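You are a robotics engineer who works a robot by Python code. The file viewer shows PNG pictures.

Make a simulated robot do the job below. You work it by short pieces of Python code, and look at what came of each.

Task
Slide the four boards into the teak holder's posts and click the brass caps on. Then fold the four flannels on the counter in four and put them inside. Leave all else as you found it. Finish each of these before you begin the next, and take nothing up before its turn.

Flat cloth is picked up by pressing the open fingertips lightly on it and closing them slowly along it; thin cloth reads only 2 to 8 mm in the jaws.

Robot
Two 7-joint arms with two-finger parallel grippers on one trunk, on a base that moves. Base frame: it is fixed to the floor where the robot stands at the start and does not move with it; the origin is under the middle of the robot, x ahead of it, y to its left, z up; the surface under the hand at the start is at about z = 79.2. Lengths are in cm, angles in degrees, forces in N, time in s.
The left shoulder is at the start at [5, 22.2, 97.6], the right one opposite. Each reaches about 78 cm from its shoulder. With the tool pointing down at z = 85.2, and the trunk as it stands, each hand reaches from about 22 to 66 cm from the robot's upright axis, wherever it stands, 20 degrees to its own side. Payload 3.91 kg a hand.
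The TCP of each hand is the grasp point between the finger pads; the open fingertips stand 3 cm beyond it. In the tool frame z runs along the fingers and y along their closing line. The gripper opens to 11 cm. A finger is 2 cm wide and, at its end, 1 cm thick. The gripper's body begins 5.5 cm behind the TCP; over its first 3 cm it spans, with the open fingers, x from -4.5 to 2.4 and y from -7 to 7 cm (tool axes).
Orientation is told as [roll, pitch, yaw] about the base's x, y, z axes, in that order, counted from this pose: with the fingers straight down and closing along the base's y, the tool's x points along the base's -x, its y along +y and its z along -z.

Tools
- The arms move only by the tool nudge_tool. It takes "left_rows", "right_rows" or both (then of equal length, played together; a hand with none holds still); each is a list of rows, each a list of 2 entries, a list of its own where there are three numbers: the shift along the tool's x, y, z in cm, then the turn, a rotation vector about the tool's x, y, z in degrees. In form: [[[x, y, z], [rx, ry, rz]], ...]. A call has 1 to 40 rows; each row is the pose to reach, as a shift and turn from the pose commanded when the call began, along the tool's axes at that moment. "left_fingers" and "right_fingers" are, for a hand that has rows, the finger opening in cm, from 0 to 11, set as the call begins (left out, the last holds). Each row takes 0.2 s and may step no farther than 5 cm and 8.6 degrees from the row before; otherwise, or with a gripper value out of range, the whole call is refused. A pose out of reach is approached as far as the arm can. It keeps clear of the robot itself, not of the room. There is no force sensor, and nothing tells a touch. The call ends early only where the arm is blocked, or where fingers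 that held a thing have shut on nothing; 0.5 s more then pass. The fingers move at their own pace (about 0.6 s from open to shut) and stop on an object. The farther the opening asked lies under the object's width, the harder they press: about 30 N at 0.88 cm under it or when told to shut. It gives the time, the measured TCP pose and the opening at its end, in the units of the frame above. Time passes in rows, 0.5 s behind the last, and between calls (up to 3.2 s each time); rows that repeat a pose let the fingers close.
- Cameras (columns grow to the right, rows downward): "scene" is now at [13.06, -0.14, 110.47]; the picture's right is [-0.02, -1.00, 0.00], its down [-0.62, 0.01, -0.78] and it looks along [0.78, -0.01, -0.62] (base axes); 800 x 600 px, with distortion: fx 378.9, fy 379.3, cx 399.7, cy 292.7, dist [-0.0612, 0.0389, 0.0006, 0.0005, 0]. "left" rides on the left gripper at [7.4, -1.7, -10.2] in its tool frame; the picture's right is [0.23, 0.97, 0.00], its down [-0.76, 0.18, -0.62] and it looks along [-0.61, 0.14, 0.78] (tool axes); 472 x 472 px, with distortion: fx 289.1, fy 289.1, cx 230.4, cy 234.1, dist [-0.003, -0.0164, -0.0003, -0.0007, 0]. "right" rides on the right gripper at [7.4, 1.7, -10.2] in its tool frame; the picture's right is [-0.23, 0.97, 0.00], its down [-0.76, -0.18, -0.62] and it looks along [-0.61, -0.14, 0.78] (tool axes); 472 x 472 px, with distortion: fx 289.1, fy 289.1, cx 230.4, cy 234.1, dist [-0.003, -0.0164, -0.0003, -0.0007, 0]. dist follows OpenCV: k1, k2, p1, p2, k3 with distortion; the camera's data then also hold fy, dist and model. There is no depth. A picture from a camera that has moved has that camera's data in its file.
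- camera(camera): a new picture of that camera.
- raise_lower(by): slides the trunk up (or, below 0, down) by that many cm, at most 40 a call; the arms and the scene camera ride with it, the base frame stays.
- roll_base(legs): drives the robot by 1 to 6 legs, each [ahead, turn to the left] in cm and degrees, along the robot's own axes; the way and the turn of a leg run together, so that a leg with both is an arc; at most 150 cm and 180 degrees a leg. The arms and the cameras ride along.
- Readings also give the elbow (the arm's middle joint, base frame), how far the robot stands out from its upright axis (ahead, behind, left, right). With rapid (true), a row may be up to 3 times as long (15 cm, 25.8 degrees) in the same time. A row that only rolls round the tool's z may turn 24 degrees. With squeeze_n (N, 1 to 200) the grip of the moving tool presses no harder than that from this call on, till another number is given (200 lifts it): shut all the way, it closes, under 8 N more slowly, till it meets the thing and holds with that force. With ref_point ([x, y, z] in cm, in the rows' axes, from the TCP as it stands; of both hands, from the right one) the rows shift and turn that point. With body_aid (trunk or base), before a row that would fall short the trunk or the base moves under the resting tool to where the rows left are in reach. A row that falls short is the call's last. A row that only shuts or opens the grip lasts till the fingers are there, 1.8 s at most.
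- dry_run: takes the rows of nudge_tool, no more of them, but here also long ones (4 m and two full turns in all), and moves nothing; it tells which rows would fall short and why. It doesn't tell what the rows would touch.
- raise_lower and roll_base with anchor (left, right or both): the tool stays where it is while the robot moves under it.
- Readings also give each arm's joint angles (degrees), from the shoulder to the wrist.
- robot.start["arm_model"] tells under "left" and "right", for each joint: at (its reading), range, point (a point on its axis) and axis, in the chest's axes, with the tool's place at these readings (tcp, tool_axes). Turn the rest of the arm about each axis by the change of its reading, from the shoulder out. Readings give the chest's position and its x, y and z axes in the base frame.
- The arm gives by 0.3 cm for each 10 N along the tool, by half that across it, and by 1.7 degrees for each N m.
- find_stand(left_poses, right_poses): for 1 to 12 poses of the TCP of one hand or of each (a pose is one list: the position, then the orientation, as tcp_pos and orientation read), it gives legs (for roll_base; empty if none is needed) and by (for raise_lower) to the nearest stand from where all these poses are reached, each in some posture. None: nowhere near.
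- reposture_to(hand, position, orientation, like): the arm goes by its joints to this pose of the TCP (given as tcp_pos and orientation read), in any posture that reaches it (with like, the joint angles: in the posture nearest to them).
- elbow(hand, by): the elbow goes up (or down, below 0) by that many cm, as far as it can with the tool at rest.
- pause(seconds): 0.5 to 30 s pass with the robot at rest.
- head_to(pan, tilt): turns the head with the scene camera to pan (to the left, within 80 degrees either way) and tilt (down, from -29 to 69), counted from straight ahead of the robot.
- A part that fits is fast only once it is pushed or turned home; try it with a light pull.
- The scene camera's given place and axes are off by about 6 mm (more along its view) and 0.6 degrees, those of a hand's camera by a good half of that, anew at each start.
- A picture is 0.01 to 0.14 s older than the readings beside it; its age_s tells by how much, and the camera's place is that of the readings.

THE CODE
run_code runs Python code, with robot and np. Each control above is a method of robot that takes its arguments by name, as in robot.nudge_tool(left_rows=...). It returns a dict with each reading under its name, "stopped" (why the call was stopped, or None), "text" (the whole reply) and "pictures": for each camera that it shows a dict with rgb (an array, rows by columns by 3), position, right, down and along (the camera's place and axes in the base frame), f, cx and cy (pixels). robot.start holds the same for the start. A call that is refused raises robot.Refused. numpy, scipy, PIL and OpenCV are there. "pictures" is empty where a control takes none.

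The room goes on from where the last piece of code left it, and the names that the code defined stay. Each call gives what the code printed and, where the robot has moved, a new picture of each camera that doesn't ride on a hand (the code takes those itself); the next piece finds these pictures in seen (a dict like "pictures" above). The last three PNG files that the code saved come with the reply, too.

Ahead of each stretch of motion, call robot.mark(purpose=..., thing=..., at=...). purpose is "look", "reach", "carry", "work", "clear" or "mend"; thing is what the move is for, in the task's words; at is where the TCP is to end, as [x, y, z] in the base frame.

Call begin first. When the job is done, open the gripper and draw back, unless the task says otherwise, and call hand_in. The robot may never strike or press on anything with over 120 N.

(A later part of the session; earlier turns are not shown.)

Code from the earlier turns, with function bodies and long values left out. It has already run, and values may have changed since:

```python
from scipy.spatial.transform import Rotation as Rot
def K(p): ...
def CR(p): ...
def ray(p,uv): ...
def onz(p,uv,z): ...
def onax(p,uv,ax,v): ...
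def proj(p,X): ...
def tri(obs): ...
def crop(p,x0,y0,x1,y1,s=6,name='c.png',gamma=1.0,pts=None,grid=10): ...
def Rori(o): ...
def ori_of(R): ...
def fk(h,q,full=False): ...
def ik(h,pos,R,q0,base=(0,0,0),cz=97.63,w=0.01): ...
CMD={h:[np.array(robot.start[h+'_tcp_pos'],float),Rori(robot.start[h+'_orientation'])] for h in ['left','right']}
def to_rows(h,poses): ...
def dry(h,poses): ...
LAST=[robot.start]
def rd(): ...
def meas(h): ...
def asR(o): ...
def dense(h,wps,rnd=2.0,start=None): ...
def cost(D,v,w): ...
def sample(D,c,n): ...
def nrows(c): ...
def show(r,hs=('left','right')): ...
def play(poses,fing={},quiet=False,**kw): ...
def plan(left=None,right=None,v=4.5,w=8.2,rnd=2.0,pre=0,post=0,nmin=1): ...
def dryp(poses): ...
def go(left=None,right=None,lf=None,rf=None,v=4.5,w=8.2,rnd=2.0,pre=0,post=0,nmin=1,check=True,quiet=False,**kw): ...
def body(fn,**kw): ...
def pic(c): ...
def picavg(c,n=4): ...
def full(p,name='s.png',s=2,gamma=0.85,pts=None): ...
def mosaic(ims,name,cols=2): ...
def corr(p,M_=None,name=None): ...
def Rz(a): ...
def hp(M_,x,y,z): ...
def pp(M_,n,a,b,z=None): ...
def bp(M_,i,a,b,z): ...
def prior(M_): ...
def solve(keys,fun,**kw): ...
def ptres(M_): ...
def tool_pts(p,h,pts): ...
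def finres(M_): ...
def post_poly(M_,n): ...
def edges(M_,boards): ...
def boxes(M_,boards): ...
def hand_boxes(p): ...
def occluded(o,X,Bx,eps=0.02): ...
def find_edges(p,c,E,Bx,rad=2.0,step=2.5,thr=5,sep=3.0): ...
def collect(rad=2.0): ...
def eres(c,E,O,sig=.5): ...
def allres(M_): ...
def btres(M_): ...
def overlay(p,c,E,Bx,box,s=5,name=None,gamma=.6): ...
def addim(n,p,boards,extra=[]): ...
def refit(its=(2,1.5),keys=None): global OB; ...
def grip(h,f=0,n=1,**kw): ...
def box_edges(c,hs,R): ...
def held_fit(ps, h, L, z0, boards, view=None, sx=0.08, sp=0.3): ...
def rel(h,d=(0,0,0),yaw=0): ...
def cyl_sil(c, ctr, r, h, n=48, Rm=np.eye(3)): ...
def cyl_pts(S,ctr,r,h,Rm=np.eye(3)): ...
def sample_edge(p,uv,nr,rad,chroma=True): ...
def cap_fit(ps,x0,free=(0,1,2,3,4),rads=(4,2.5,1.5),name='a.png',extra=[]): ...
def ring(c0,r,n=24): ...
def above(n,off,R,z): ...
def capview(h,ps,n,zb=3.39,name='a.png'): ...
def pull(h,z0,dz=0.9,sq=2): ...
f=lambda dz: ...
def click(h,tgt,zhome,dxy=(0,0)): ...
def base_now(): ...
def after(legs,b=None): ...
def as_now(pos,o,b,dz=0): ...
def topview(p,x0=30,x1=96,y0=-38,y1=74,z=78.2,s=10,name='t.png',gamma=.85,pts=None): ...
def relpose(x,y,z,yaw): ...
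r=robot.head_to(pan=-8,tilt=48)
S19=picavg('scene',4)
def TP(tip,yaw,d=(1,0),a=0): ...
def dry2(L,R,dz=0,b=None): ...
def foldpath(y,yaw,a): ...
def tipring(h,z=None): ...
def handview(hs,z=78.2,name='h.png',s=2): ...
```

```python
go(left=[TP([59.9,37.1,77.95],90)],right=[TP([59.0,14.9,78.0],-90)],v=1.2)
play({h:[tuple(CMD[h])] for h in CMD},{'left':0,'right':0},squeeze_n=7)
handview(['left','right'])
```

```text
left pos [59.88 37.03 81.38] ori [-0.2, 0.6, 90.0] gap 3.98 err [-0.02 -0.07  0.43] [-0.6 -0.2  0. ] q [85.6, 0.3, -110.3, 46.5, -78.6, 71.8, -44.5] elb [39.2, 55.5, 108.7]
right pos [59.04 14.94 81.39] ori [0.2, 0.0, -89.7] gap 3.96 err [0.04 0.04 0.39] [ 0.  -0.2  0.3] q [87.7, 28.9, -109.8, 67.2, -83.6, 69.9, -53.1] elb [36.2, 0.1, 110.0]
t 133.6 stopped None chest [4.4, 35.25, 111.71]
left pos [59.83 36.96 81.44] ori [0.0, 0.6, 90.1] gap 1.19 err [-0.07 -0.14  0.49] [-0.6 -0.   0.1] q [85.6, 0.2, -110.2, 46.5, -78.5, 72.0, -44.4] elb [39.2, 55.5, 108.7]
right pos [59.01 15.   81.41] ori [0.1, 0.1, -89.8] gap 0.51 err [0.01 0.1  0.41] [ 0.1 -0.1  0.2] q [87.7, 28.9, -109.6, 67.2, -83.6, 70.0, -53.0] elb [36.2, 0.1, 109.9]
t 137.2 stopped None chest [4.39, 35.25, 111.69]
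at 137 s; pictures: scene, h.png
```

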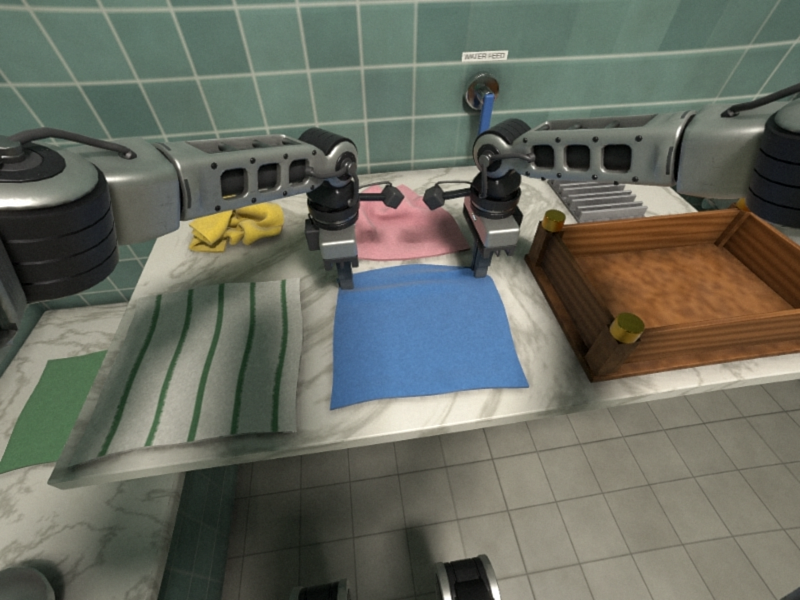

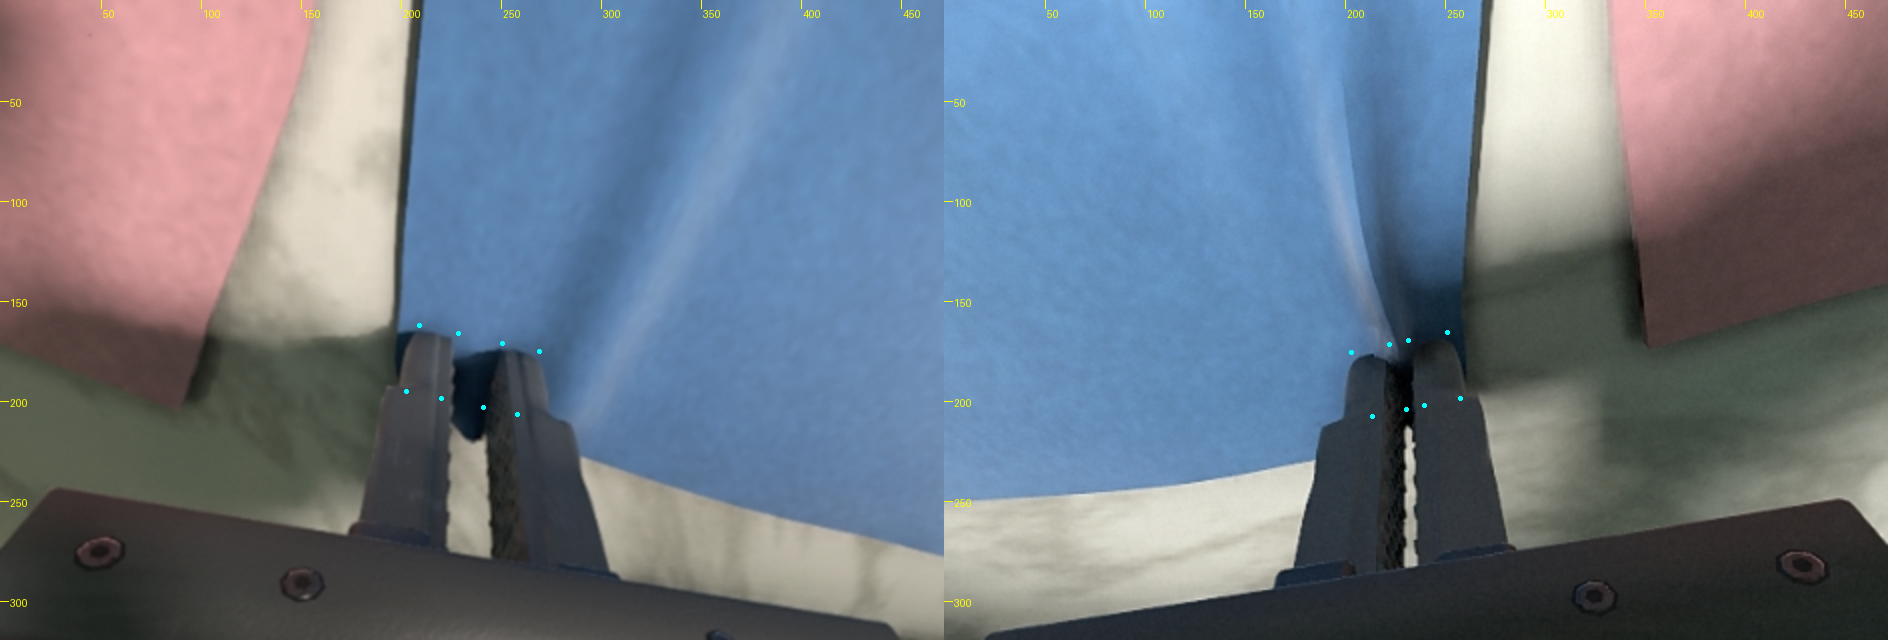

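```python
def zoomhands(hs=('left','right'),box=(150,100,320,270),name='h.png',gamma=.6,s=5):
    mosaic([crop(picavg(h,4),*box,s,None,gamma) for h in hs],name,len(hs))
zoomhands()
Sa=picavg('scene',4); crop(Sa,300,220,560,430,5,'s.png',gamma=.8,grid=20)
```

```text
at 137 s; pictures: h.png, s.png
```

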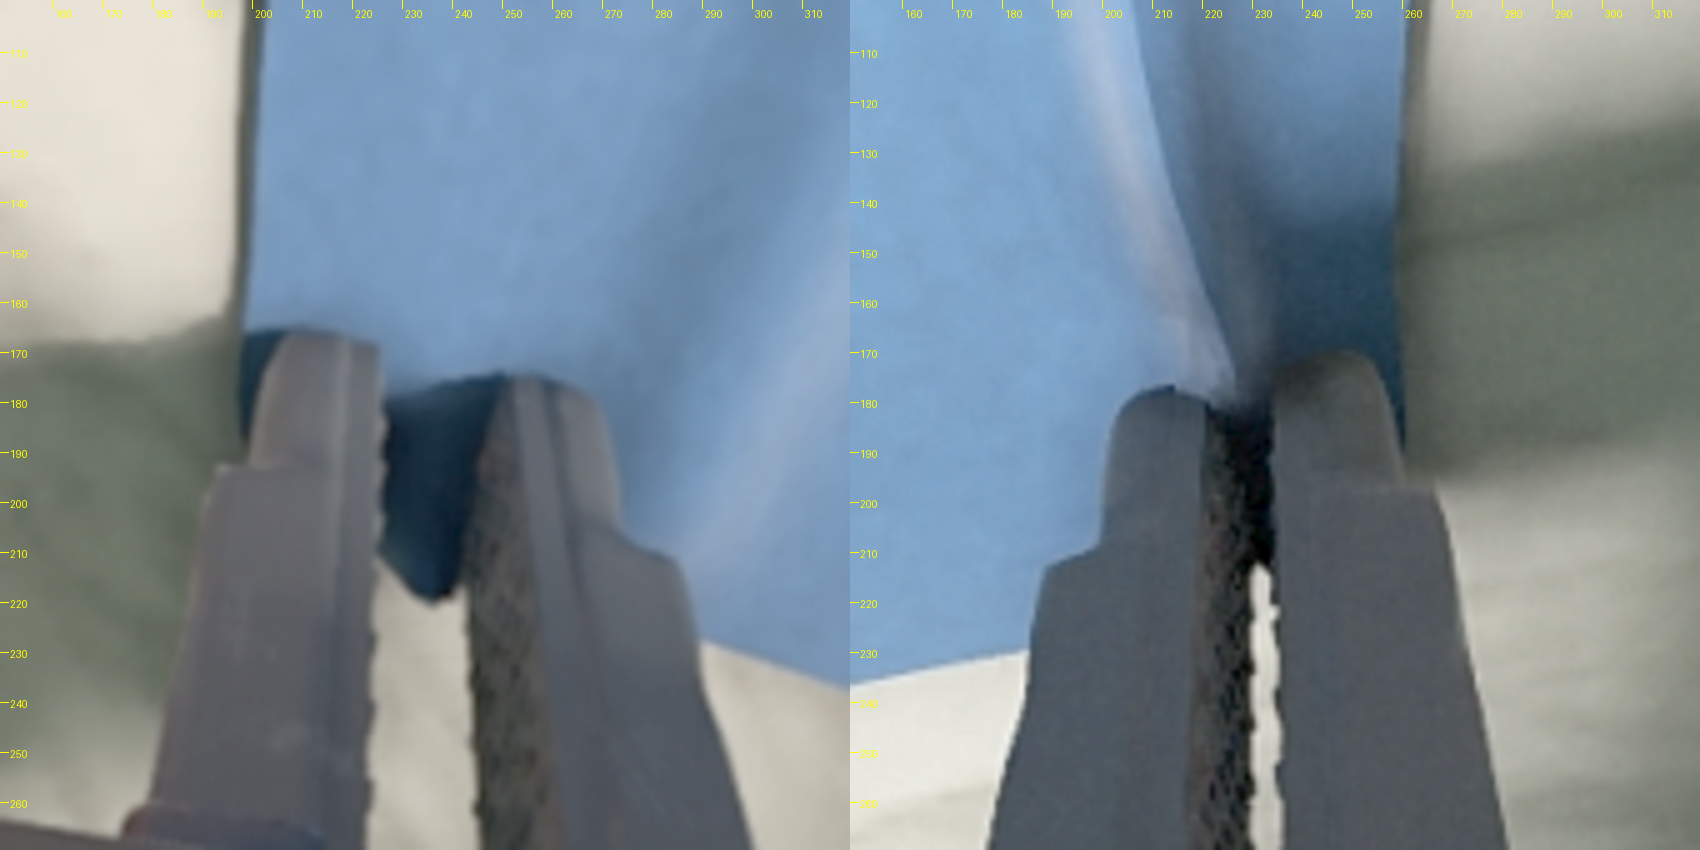

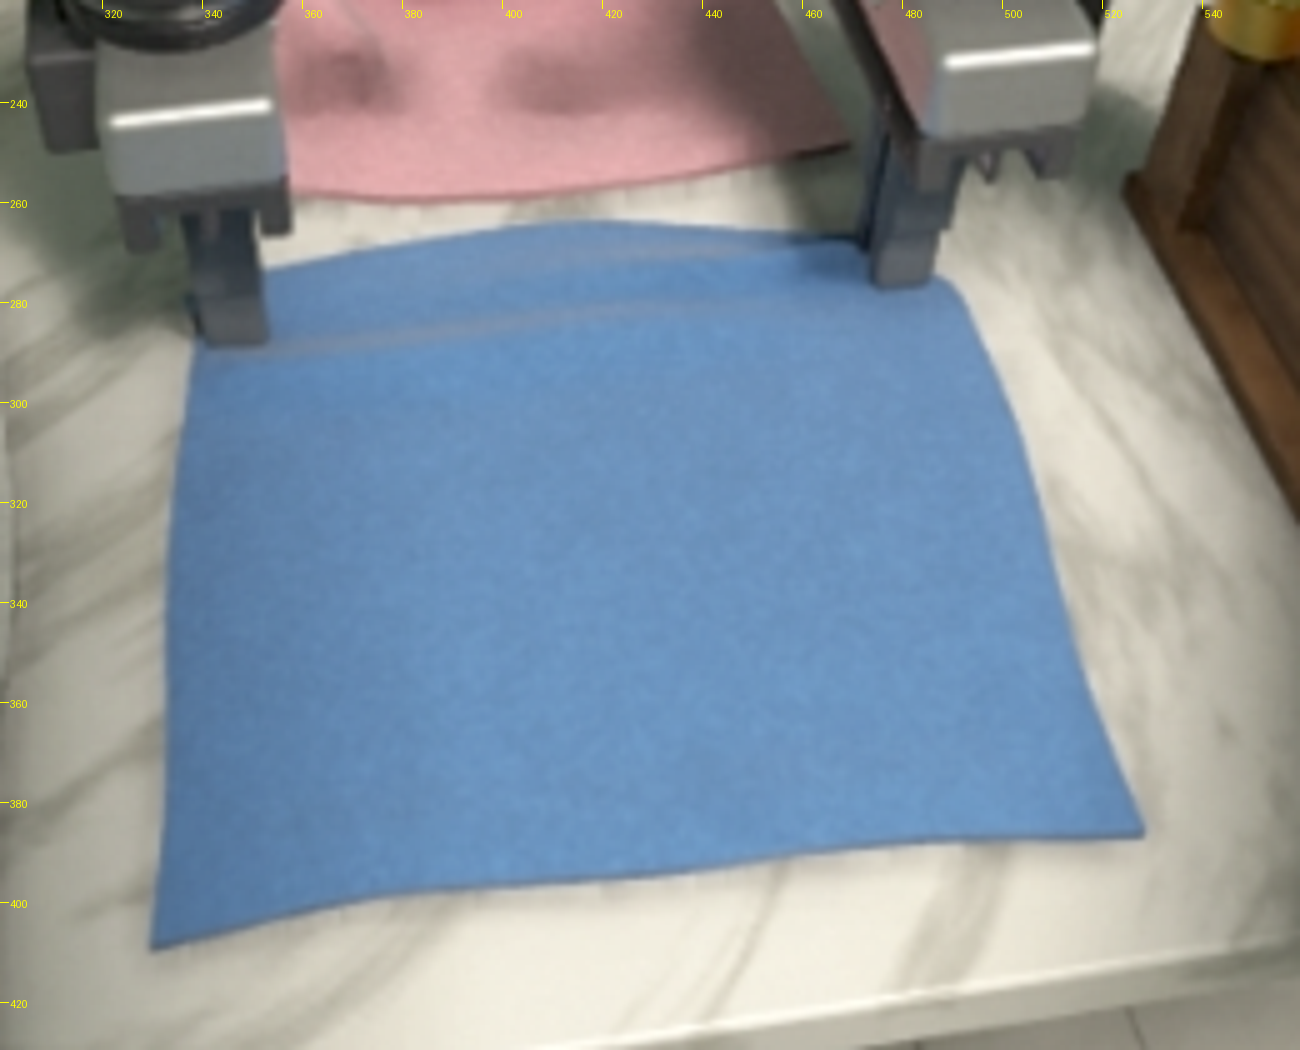

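```python
play({h:[tuple(CMD[h])] for h in CMD},{'left':0,'right':0},squeeze_n=25)
robot.mark(purpose='work',thing='fold the blue flannel in half',at=[42,37.5,83])
go(left=[TP([59.6,37.1,80],90),TP([57.5,37.1,83],90,(-1,0),8)],right=[TP([58.7,14.9,80],-90),TP([56.6,14.9,83],-90,(-1,0),8)],v=1.5,rnd=1)
zoomhands(box=(100,60,370,300),s=3,gamma=.8)
Sa=picavg('scene',4); crop(Sa,300,220,560,430,5,'s.png',gamma=.8,grid=20)
```

```text
left pos [59.85 36.94 81.46] ori [-0.1, 0.5, 90.1] gap 0.37 err [-0.05 -0.16  0.51] [-0.5 -0.1  0.1] q [85.7, 0.1, -110.2, 46.4, -78.6, 72.1, -44.3] elb [39.2, 55.5, 108.8]
right pos [58.97 15.04 81.43] ori [0.4, 0.2, -89.7] gap 0.41 err [-0.03  0.14  0.43] [ 0.2 -0.4  0.3] q [87.8, 29.1, -109.7, 67.7, -83.8, 69.7, -52.8] elb [36.1, -0.0, 110.0]
t 138.3 stopped None chest [4.41, 35.23, 111.68]
left pos [56.99 36.99 86.26] ori [-8.0, 0.3, 89.9] gap 0.36 err [-0.09 -0.11  0.29] [-0.3  0.  -0.1] q [96.5, 8.7, -113.7, 72.5, -83.9, 66.5, -26.8] elb [39.2, 59.9, 114.2]
right pos [56.16 14.96 86.18] ori [7.9, -0.2, -89.6] gap 0.39 err [-0.02  0.06  0.21] [-0.2  0.1  0.4] q [96.5, 38.2, -112.2, 88.5, -90.6, 67.0, -40.1] elb [33.7, -4.1, 113.7]
t 139.8 stopped None chest [4.48, 35.23, 111.66]
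at 140 s; pictures: scene, h.png, s.png
```

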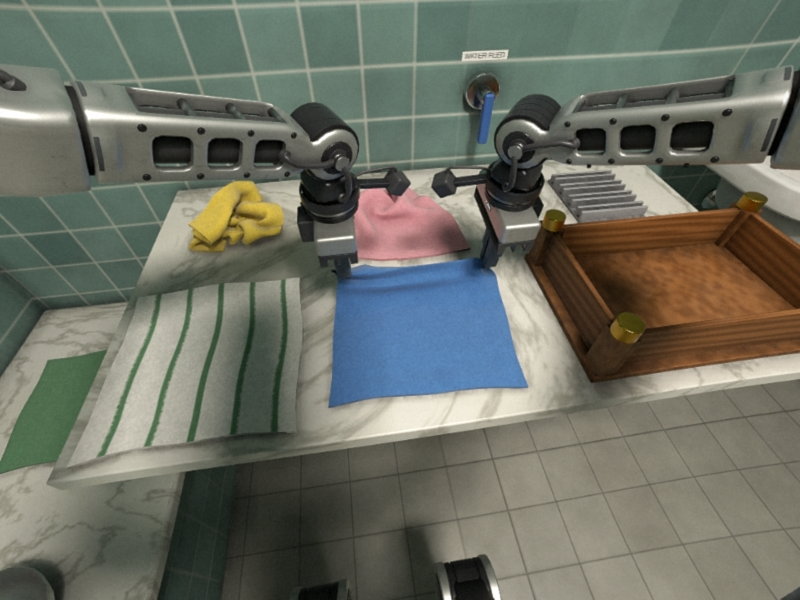

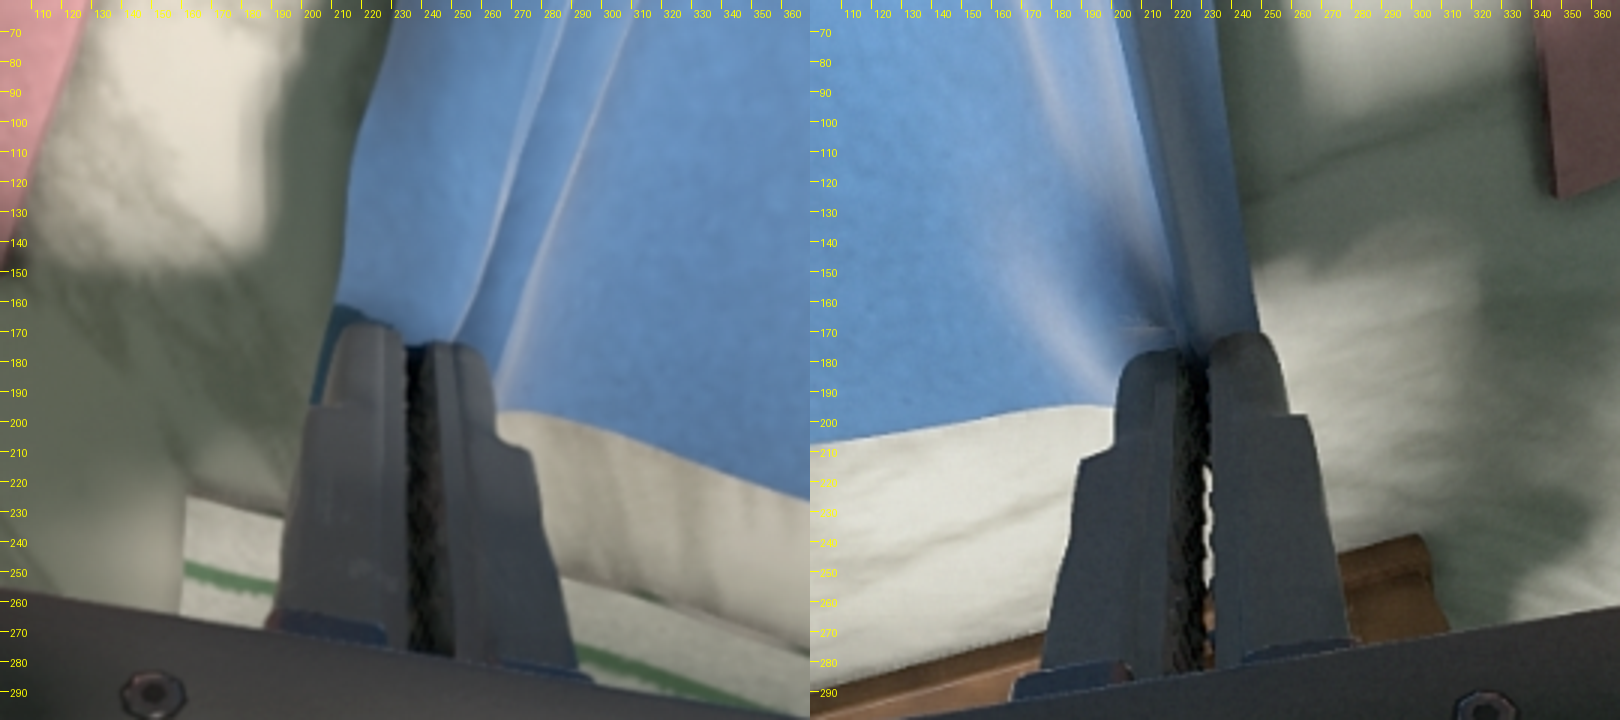

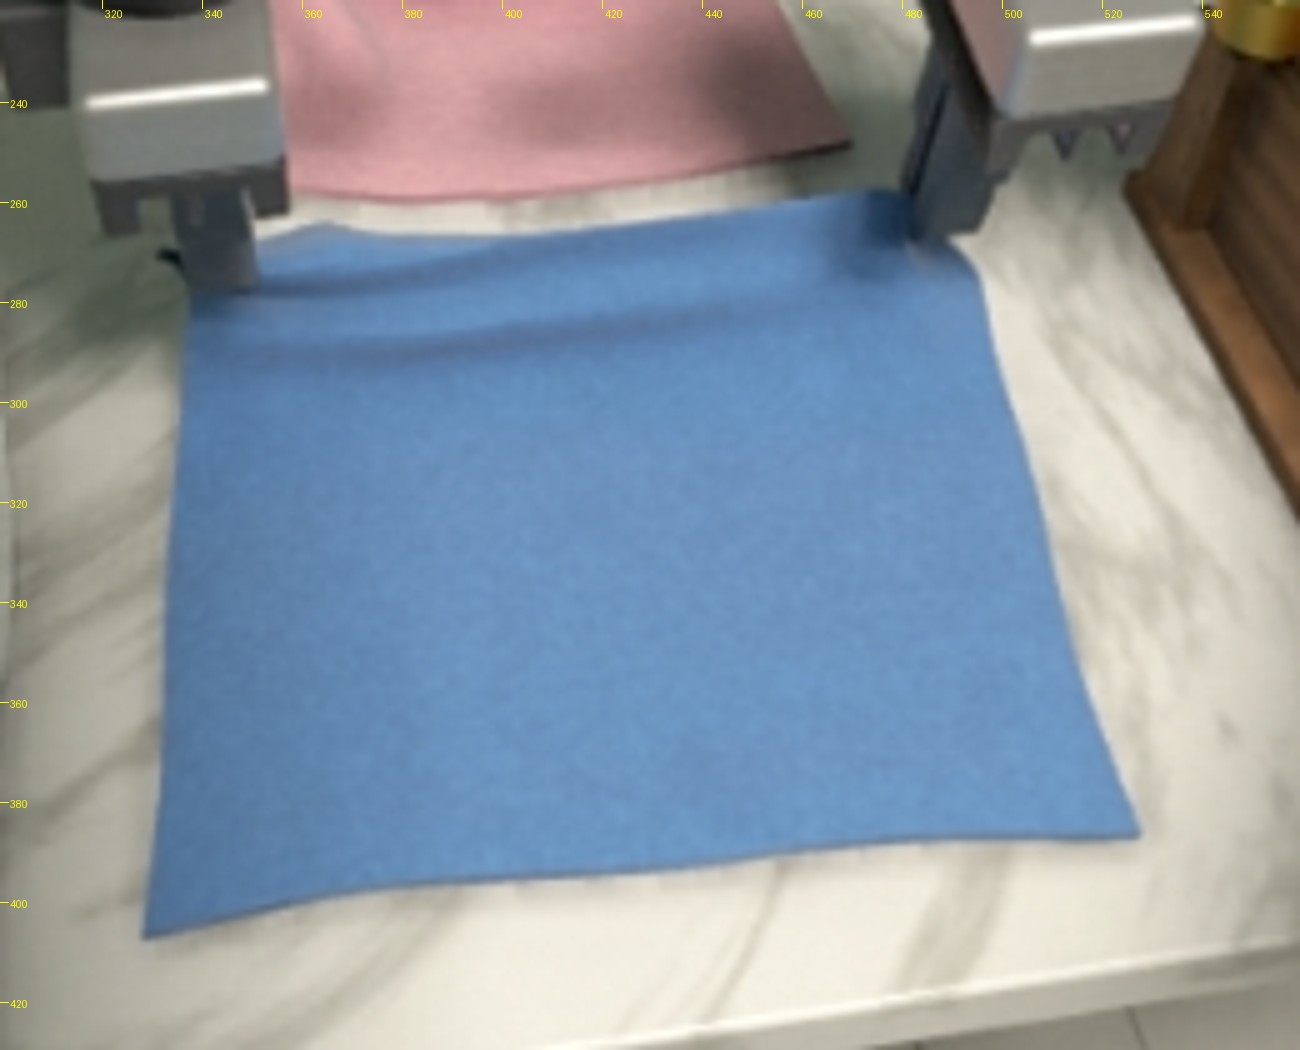

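```python
print(onz(corr(Sa),(328.5,406.5),78.3),onz(corr(Sa),(527.3,385.7),78.3))
D=(-1,0)
go(left=[TP([52,37.4,86],90,D,18),TP([47.5,37.7,85],90,D,26),TP([44,37.9,82],90,D,33)],right=[TP([51,15.2,86],-90,D,18),TP([46.5,15.5,85],-90,D,26),TP([43,15.7,82],-90,D,33)],v=2,rnd=2)
zoomhands(box=(40,0,430,300),s=2,gamma=.8)
Sa=picavg('scene',4); topview(Sa,30,70,5,50,s=20)
```

```text
[38.58 40.43 78.3 ] [37.58 14.48 78.3 ]
left pos [42.32 37.83 84.81] ori [-33.1, 0.5, 89.7] gap 0.32 err [-0.05 -0.07  0.29] [-0.5 -0.1 -0.3] q [103.0, 9.8, -125.2, 122.8, -129.7, 71.4, 36.4] elb [38.7, 60.7, 117.2]
right pos [41.34 15.72 84.73] ori [33.0, -0.1, -89.5] gap 0.39 err [-0.03  0.02  0.21] [-0.1 -0.   0.5] q [92.5, 56.0, -122.1, 138.6, -147.7, 70.6, 7.8] elb [27.3, -10.9, 111.4]
t 142.4 stopped None chest [4.47, 35.23, 111.72]
at 142 s; pictures: scene, h.png, t.png
```

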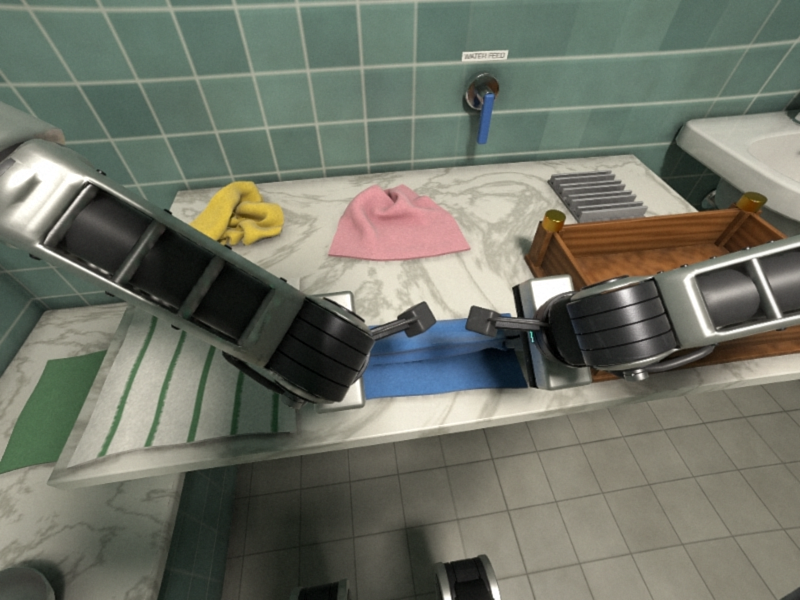

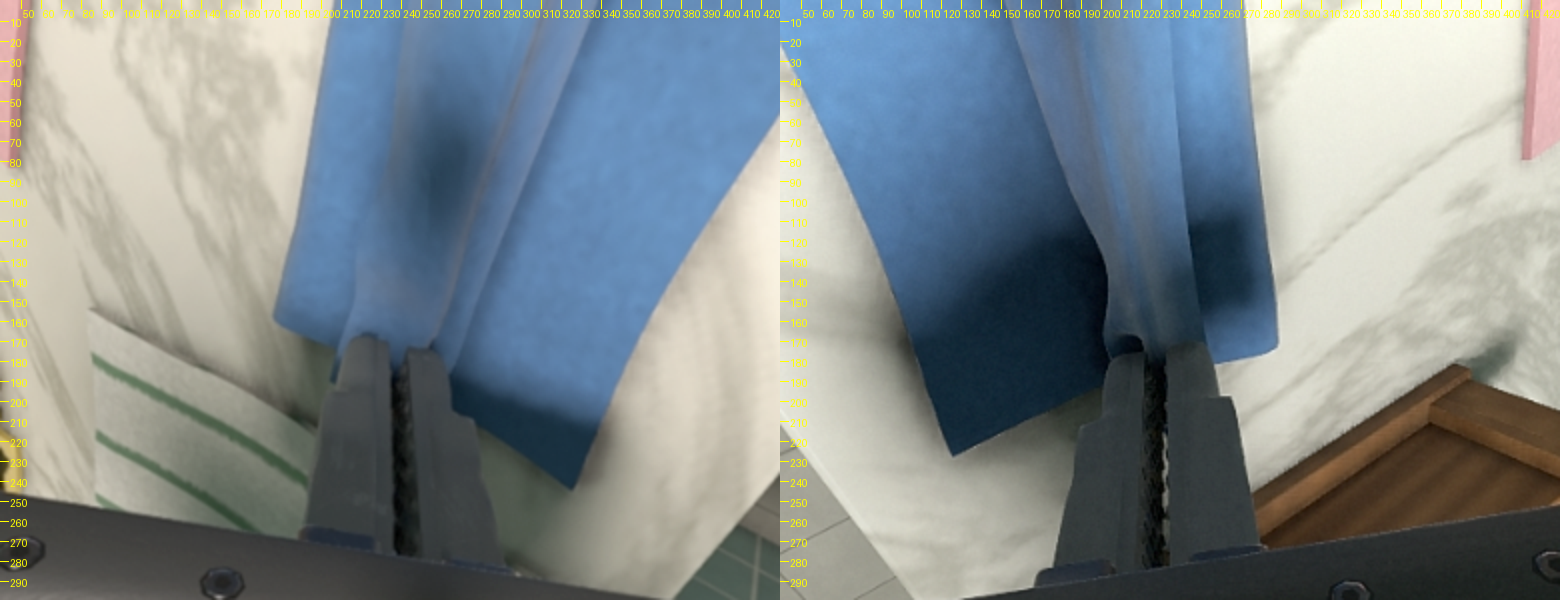

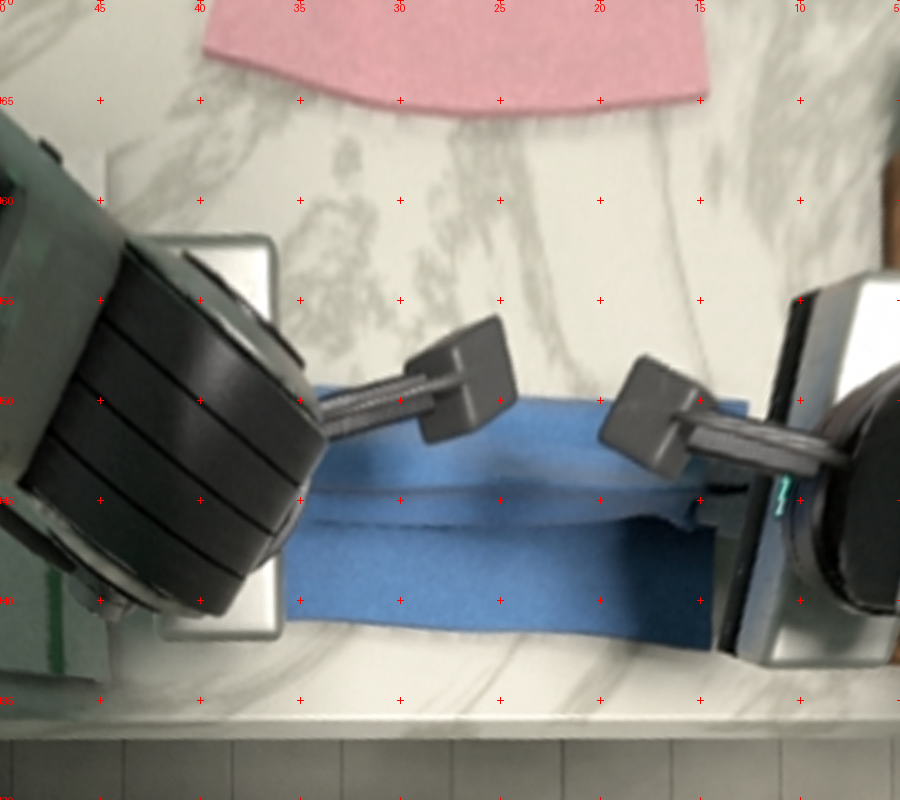

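```python
La=picavg('left',4);Ra=picavg('right',4)
mosaic([crop(La,130,0,380,270,4,None,.7,grid=20),crop(Ra,90,0,340,270,4,None,.7,grid=20)],'h.png')
crop(Sa,350,290,560,410,7,'s.png',gamma=.7,grid=20)
for p,uvs in [(La,[(321,243),(172,158),(198,2)]),(Ra,[(126,227),(289,172),(272,2)])]:
    print([onz(corr(p),uv,z) for uv,z in zip(uvs,(78.3,78.9,78.9))])
```

```text
[array([38.94, 40.75, 78.3 ]), array([51.16, 40.12, 78.9 ]), array([50.69, 30.67, 78.9 ])]
[array([37.52, 14.46, 78.3 ]), array([49.53, 12.7 , 78.9 ]), array([49.67, 22.86, 78.9 ])]
at 142 s; pictures: h.png, s.png
```

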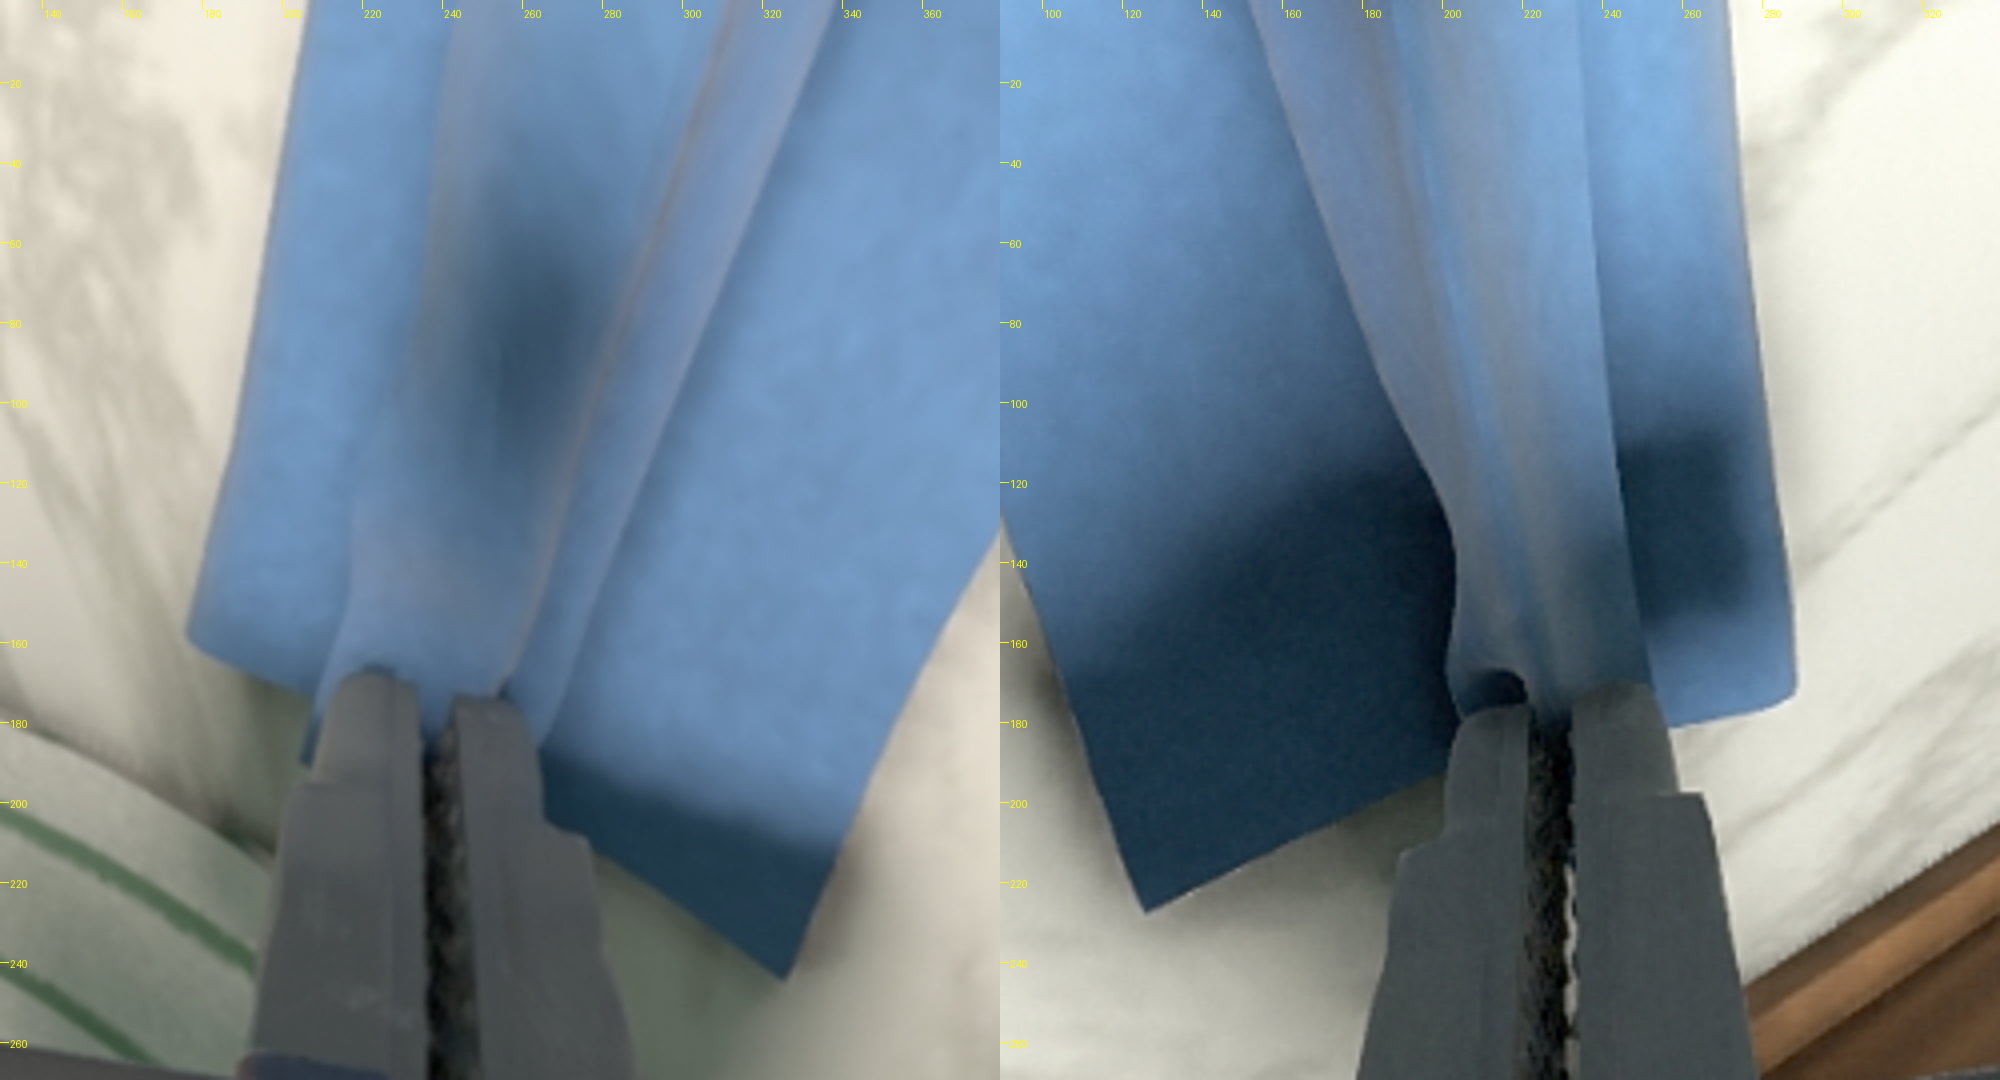

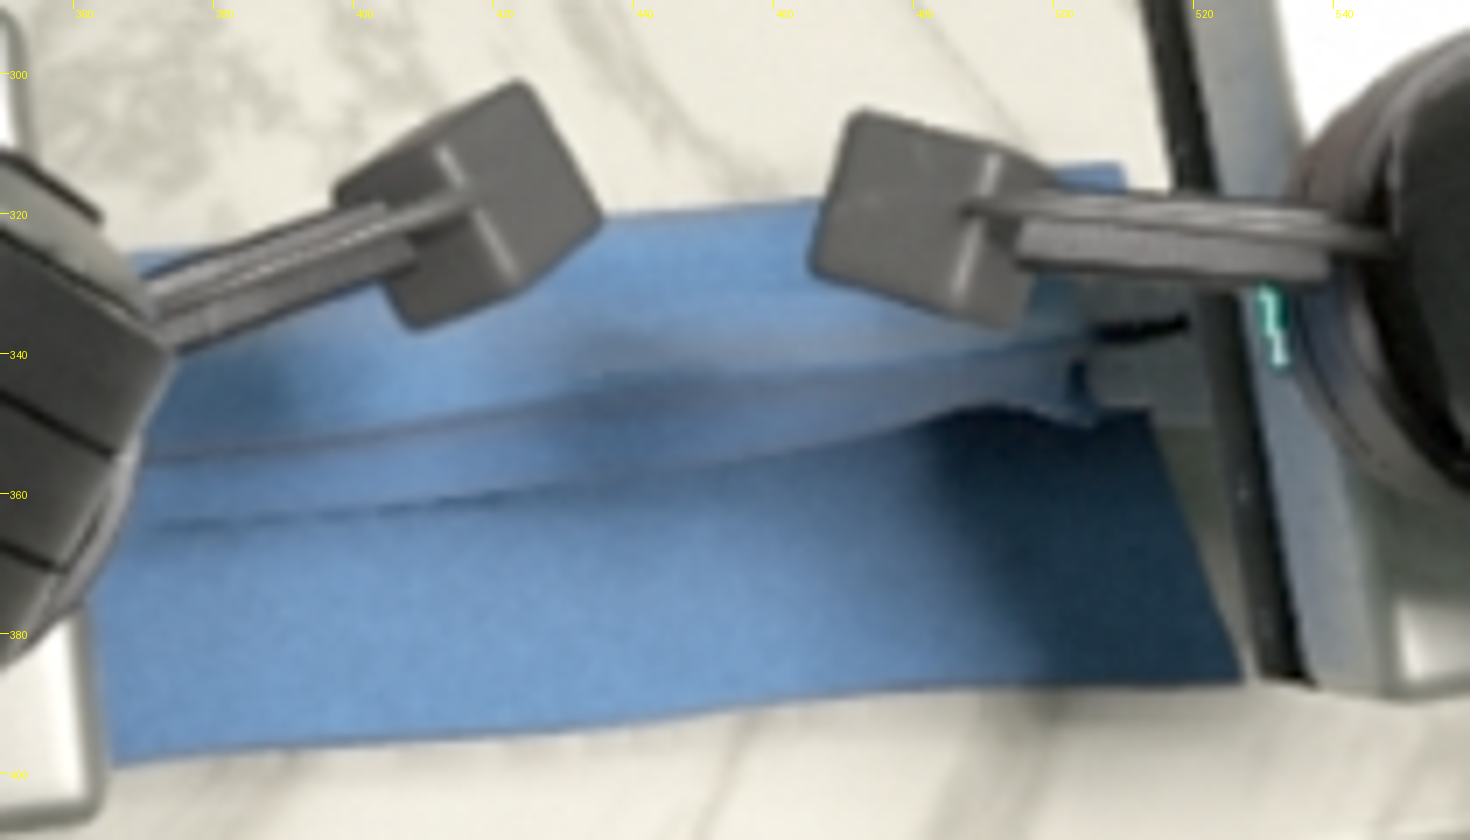

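```python
go(left=[TP([43.5,38.3,80.3],90,D,33)],right=[TP([42.3,16.0,80.3],-90,D,33)],v=1)
robot.mark(purpose='clear',thing='blue flannel',at=[41,38,88])
play({h:[tuple(CMD[h])] for h in CMD},{'left':3,'right':3},squeeze_n=200)
La=picavg('left',4);Ra=picavg('right',4);Sa=picavg('scene',3)
mosaic([crop(La,130,0,380,270,4,None,.7,grid=20),crop(Ra,90,0,340,270,4,None,.7,grid=20)],'h.png')
crop(Sa,350,290,560,410,7,'s.png',gamma=.7,grid=20)
```

```text
left pos [41.77 38.16 83.1 ] ori [-33.0, 0.6, 89.7] gap 0.32 err [-0.1  -0.14  0.28] [-0.6  0.  -0.3] q [100.4, 9.4, -127.0, 122.6, -133.1, 71.9, 38.3] elb [39.0, 60.6, 115.9]
right pos [40.62 16.01 83.  ] ori [33.0, -0.1, -89.5] gap 0.39 err [-0.05  0.01  0.18] [-0.1 -0.   0.5] q [89.0, 54.8, -123.0, 138.1, -152.1, 71.1, 10.2] elb [27.7, -10.5, 110.3]
t 143.1 stopped None chest [4.47, 35.23, 111.72]
left pos [41.76 38.29 83.05] ori [-33.1, 0.3, 89.8] gap 3.03 err [-0.11 -0.01  0.23] [-0.3 -0.1 -0.2] q [100.4, 9.4, -127.1, 122.7, -133.1, 72.1, 38.4] elb [39.0, 60.5, 115.9]
right pos [40.64 15.93 83.  ] ori [33.0, -0.1, -89.8] gap 2.99 err [-0.03 -0.07  0.18] [-0.1 -0.   0.2] q [88.9, 54.9, -122.9, 138.0, -152.0, 71.2, 10.4] elb [27.7, -10.5, 110.3]
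t 143.7 stopped None chest [4.46, 35.24, 111.71]
at 144 s; pictures: scene, h.png, s.png
```

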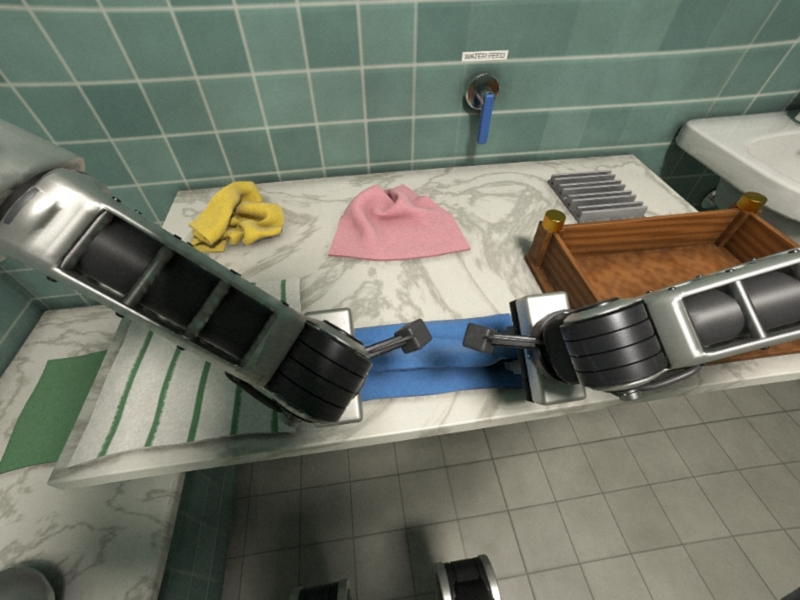

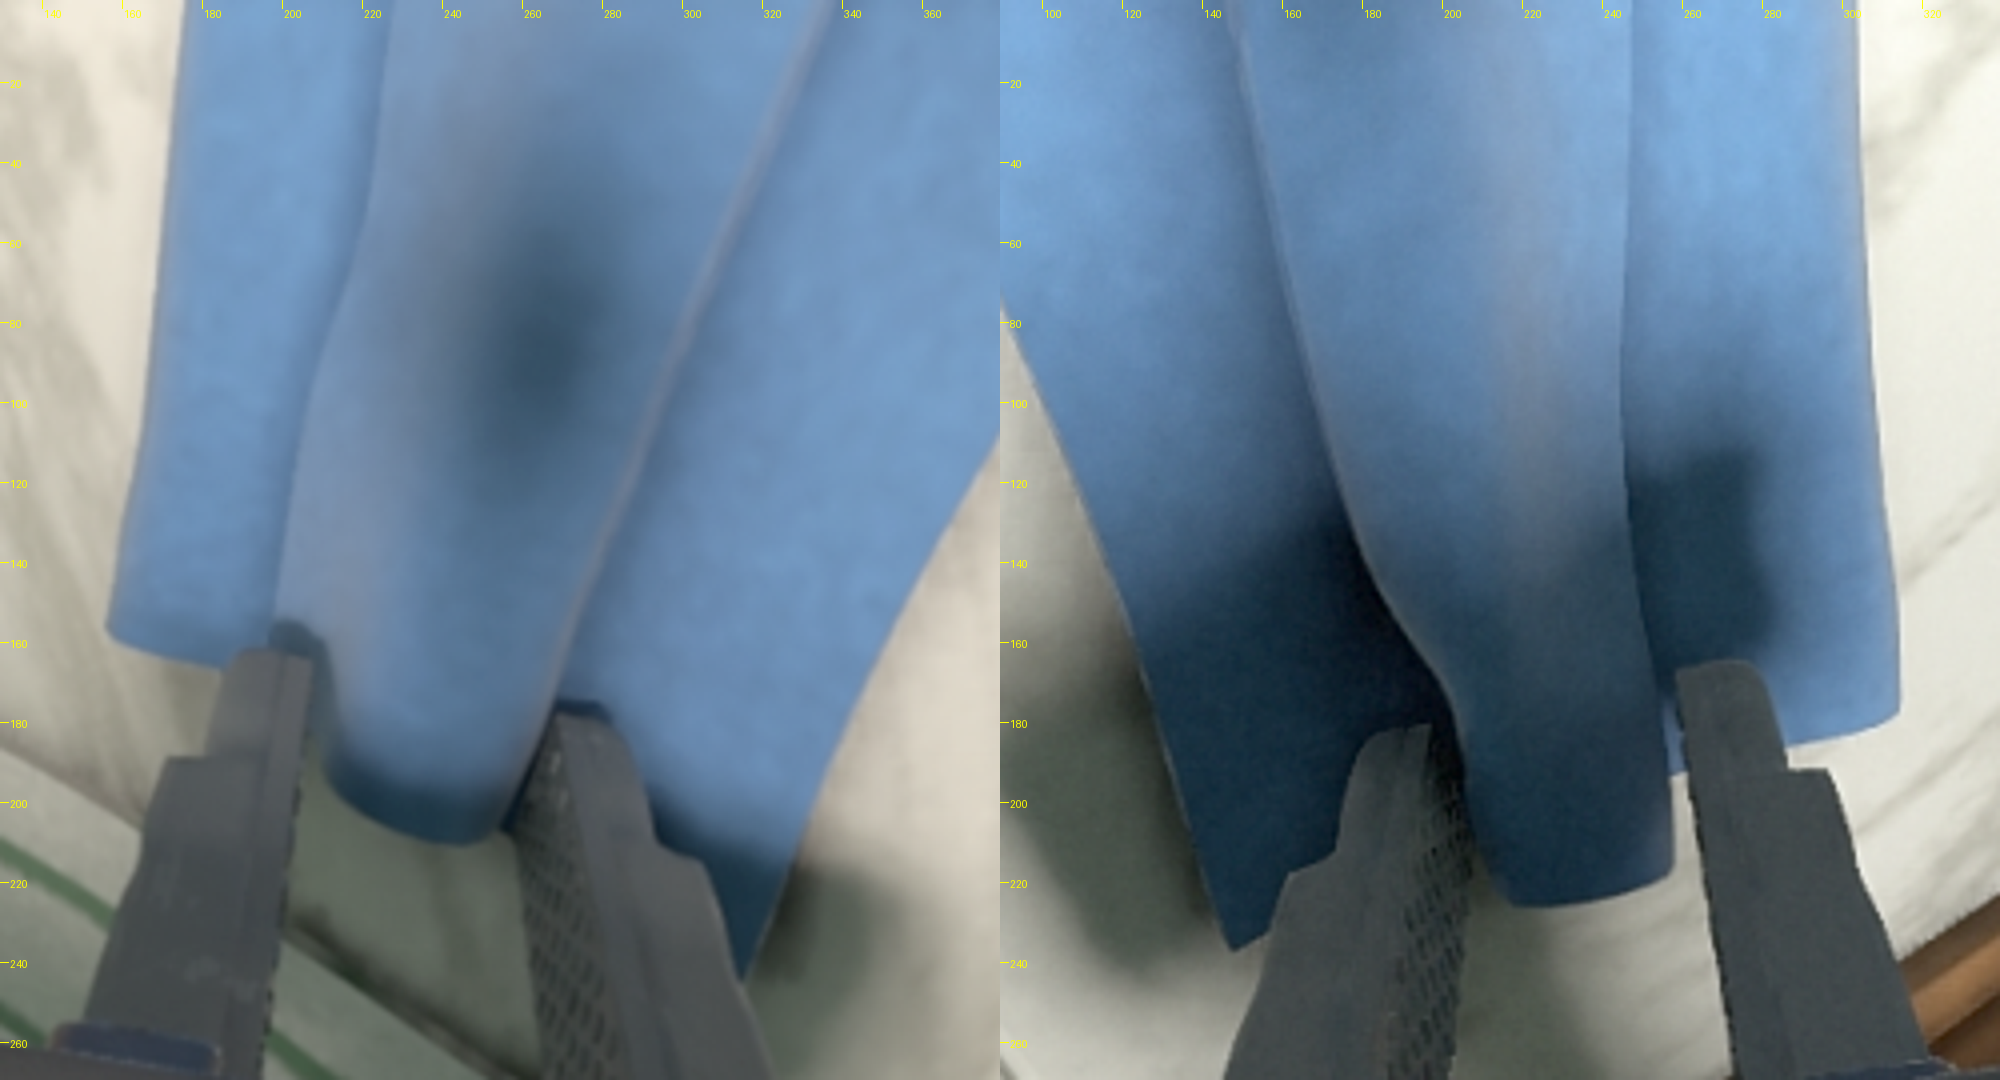

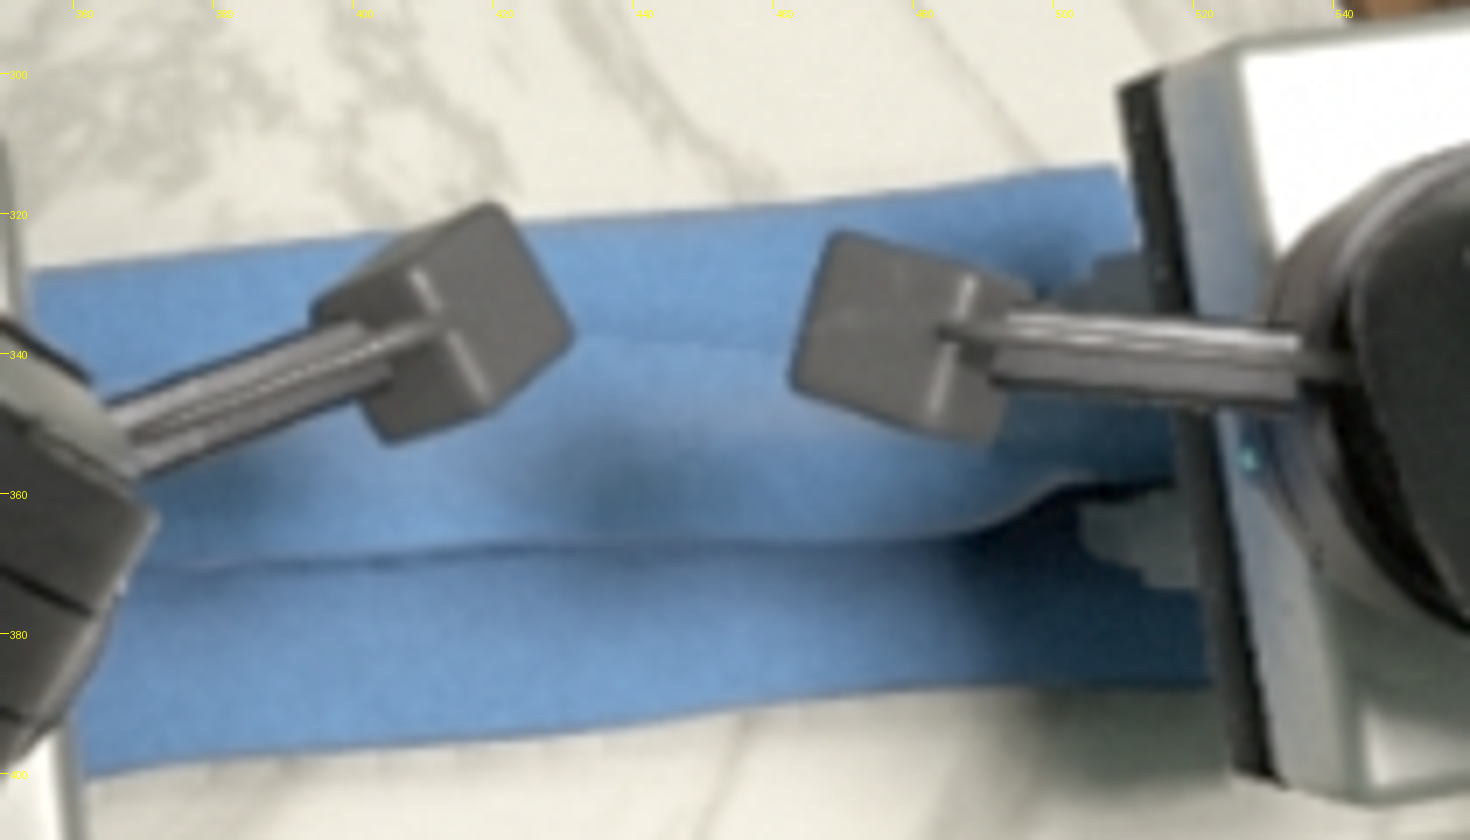

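```python
robot.mark(purpose='work',thing='stroke the blue flannel hem flat',at=[40,38.3,82.2])
go(left=[TP([44.2,38.3,80.8],90,D,15),TP([44.2,38.3,79.0],90,D,0),TP([40.7,38.4,79.0],90,D,0)],right=[TP([42.9,16.0,80.8],-90,D,15),TP([42.9,16.0,79.05],-90,D,0),TP([39.4,16.1,79.05],-90,D,0)],lf=6,rf=6,v=1.0,rnd=.6)
def both(boxl=(100,0,400,270),boxr=(70,0,370,270),sbox=(300,270,570,430),s=3):
    global La,Ra,Sa
    La=picavg('left',3);Ra=picavg('right',3);Sa=picavg('scene',3)
    mosaic([crop(La,*boxl,s,None,.7,grid=20),crop(Ra,*boxr,s,None,.7,grid=20)],'h.png')
    if sbox: crop(Sa,*sbox,5,'s.png',gamma=.7,grid=20)
both(sbox=None)
```

```text
left pos [40.65 38.3  82.26] ori [0.0, 0.4, 90.1] gap 6.04 err [-0.05 -0.1   0.26] [-0.4 -0.   0.1] q [99.7, 15.3, -121.0, 107.5, -89.1, 59.9, -0.2] elb [38.5, 63.4, 115.5]
right pos [39.39 16.06 82.25] ori [0.2, -0.1, -89.7] gap 5.98 err [-0.01 -0.04  0.2 ] [-0.1 -0.2  0.3] q [97.1, 49.1, -120.6, 122.0, -100.1, 66.2, -16.7] elb [30.0, -8.5, 113.2]
t 146.1 stopped None chest [4.46, 35.23, 111.64]
at 146 s; pictures: scene, h.png
```

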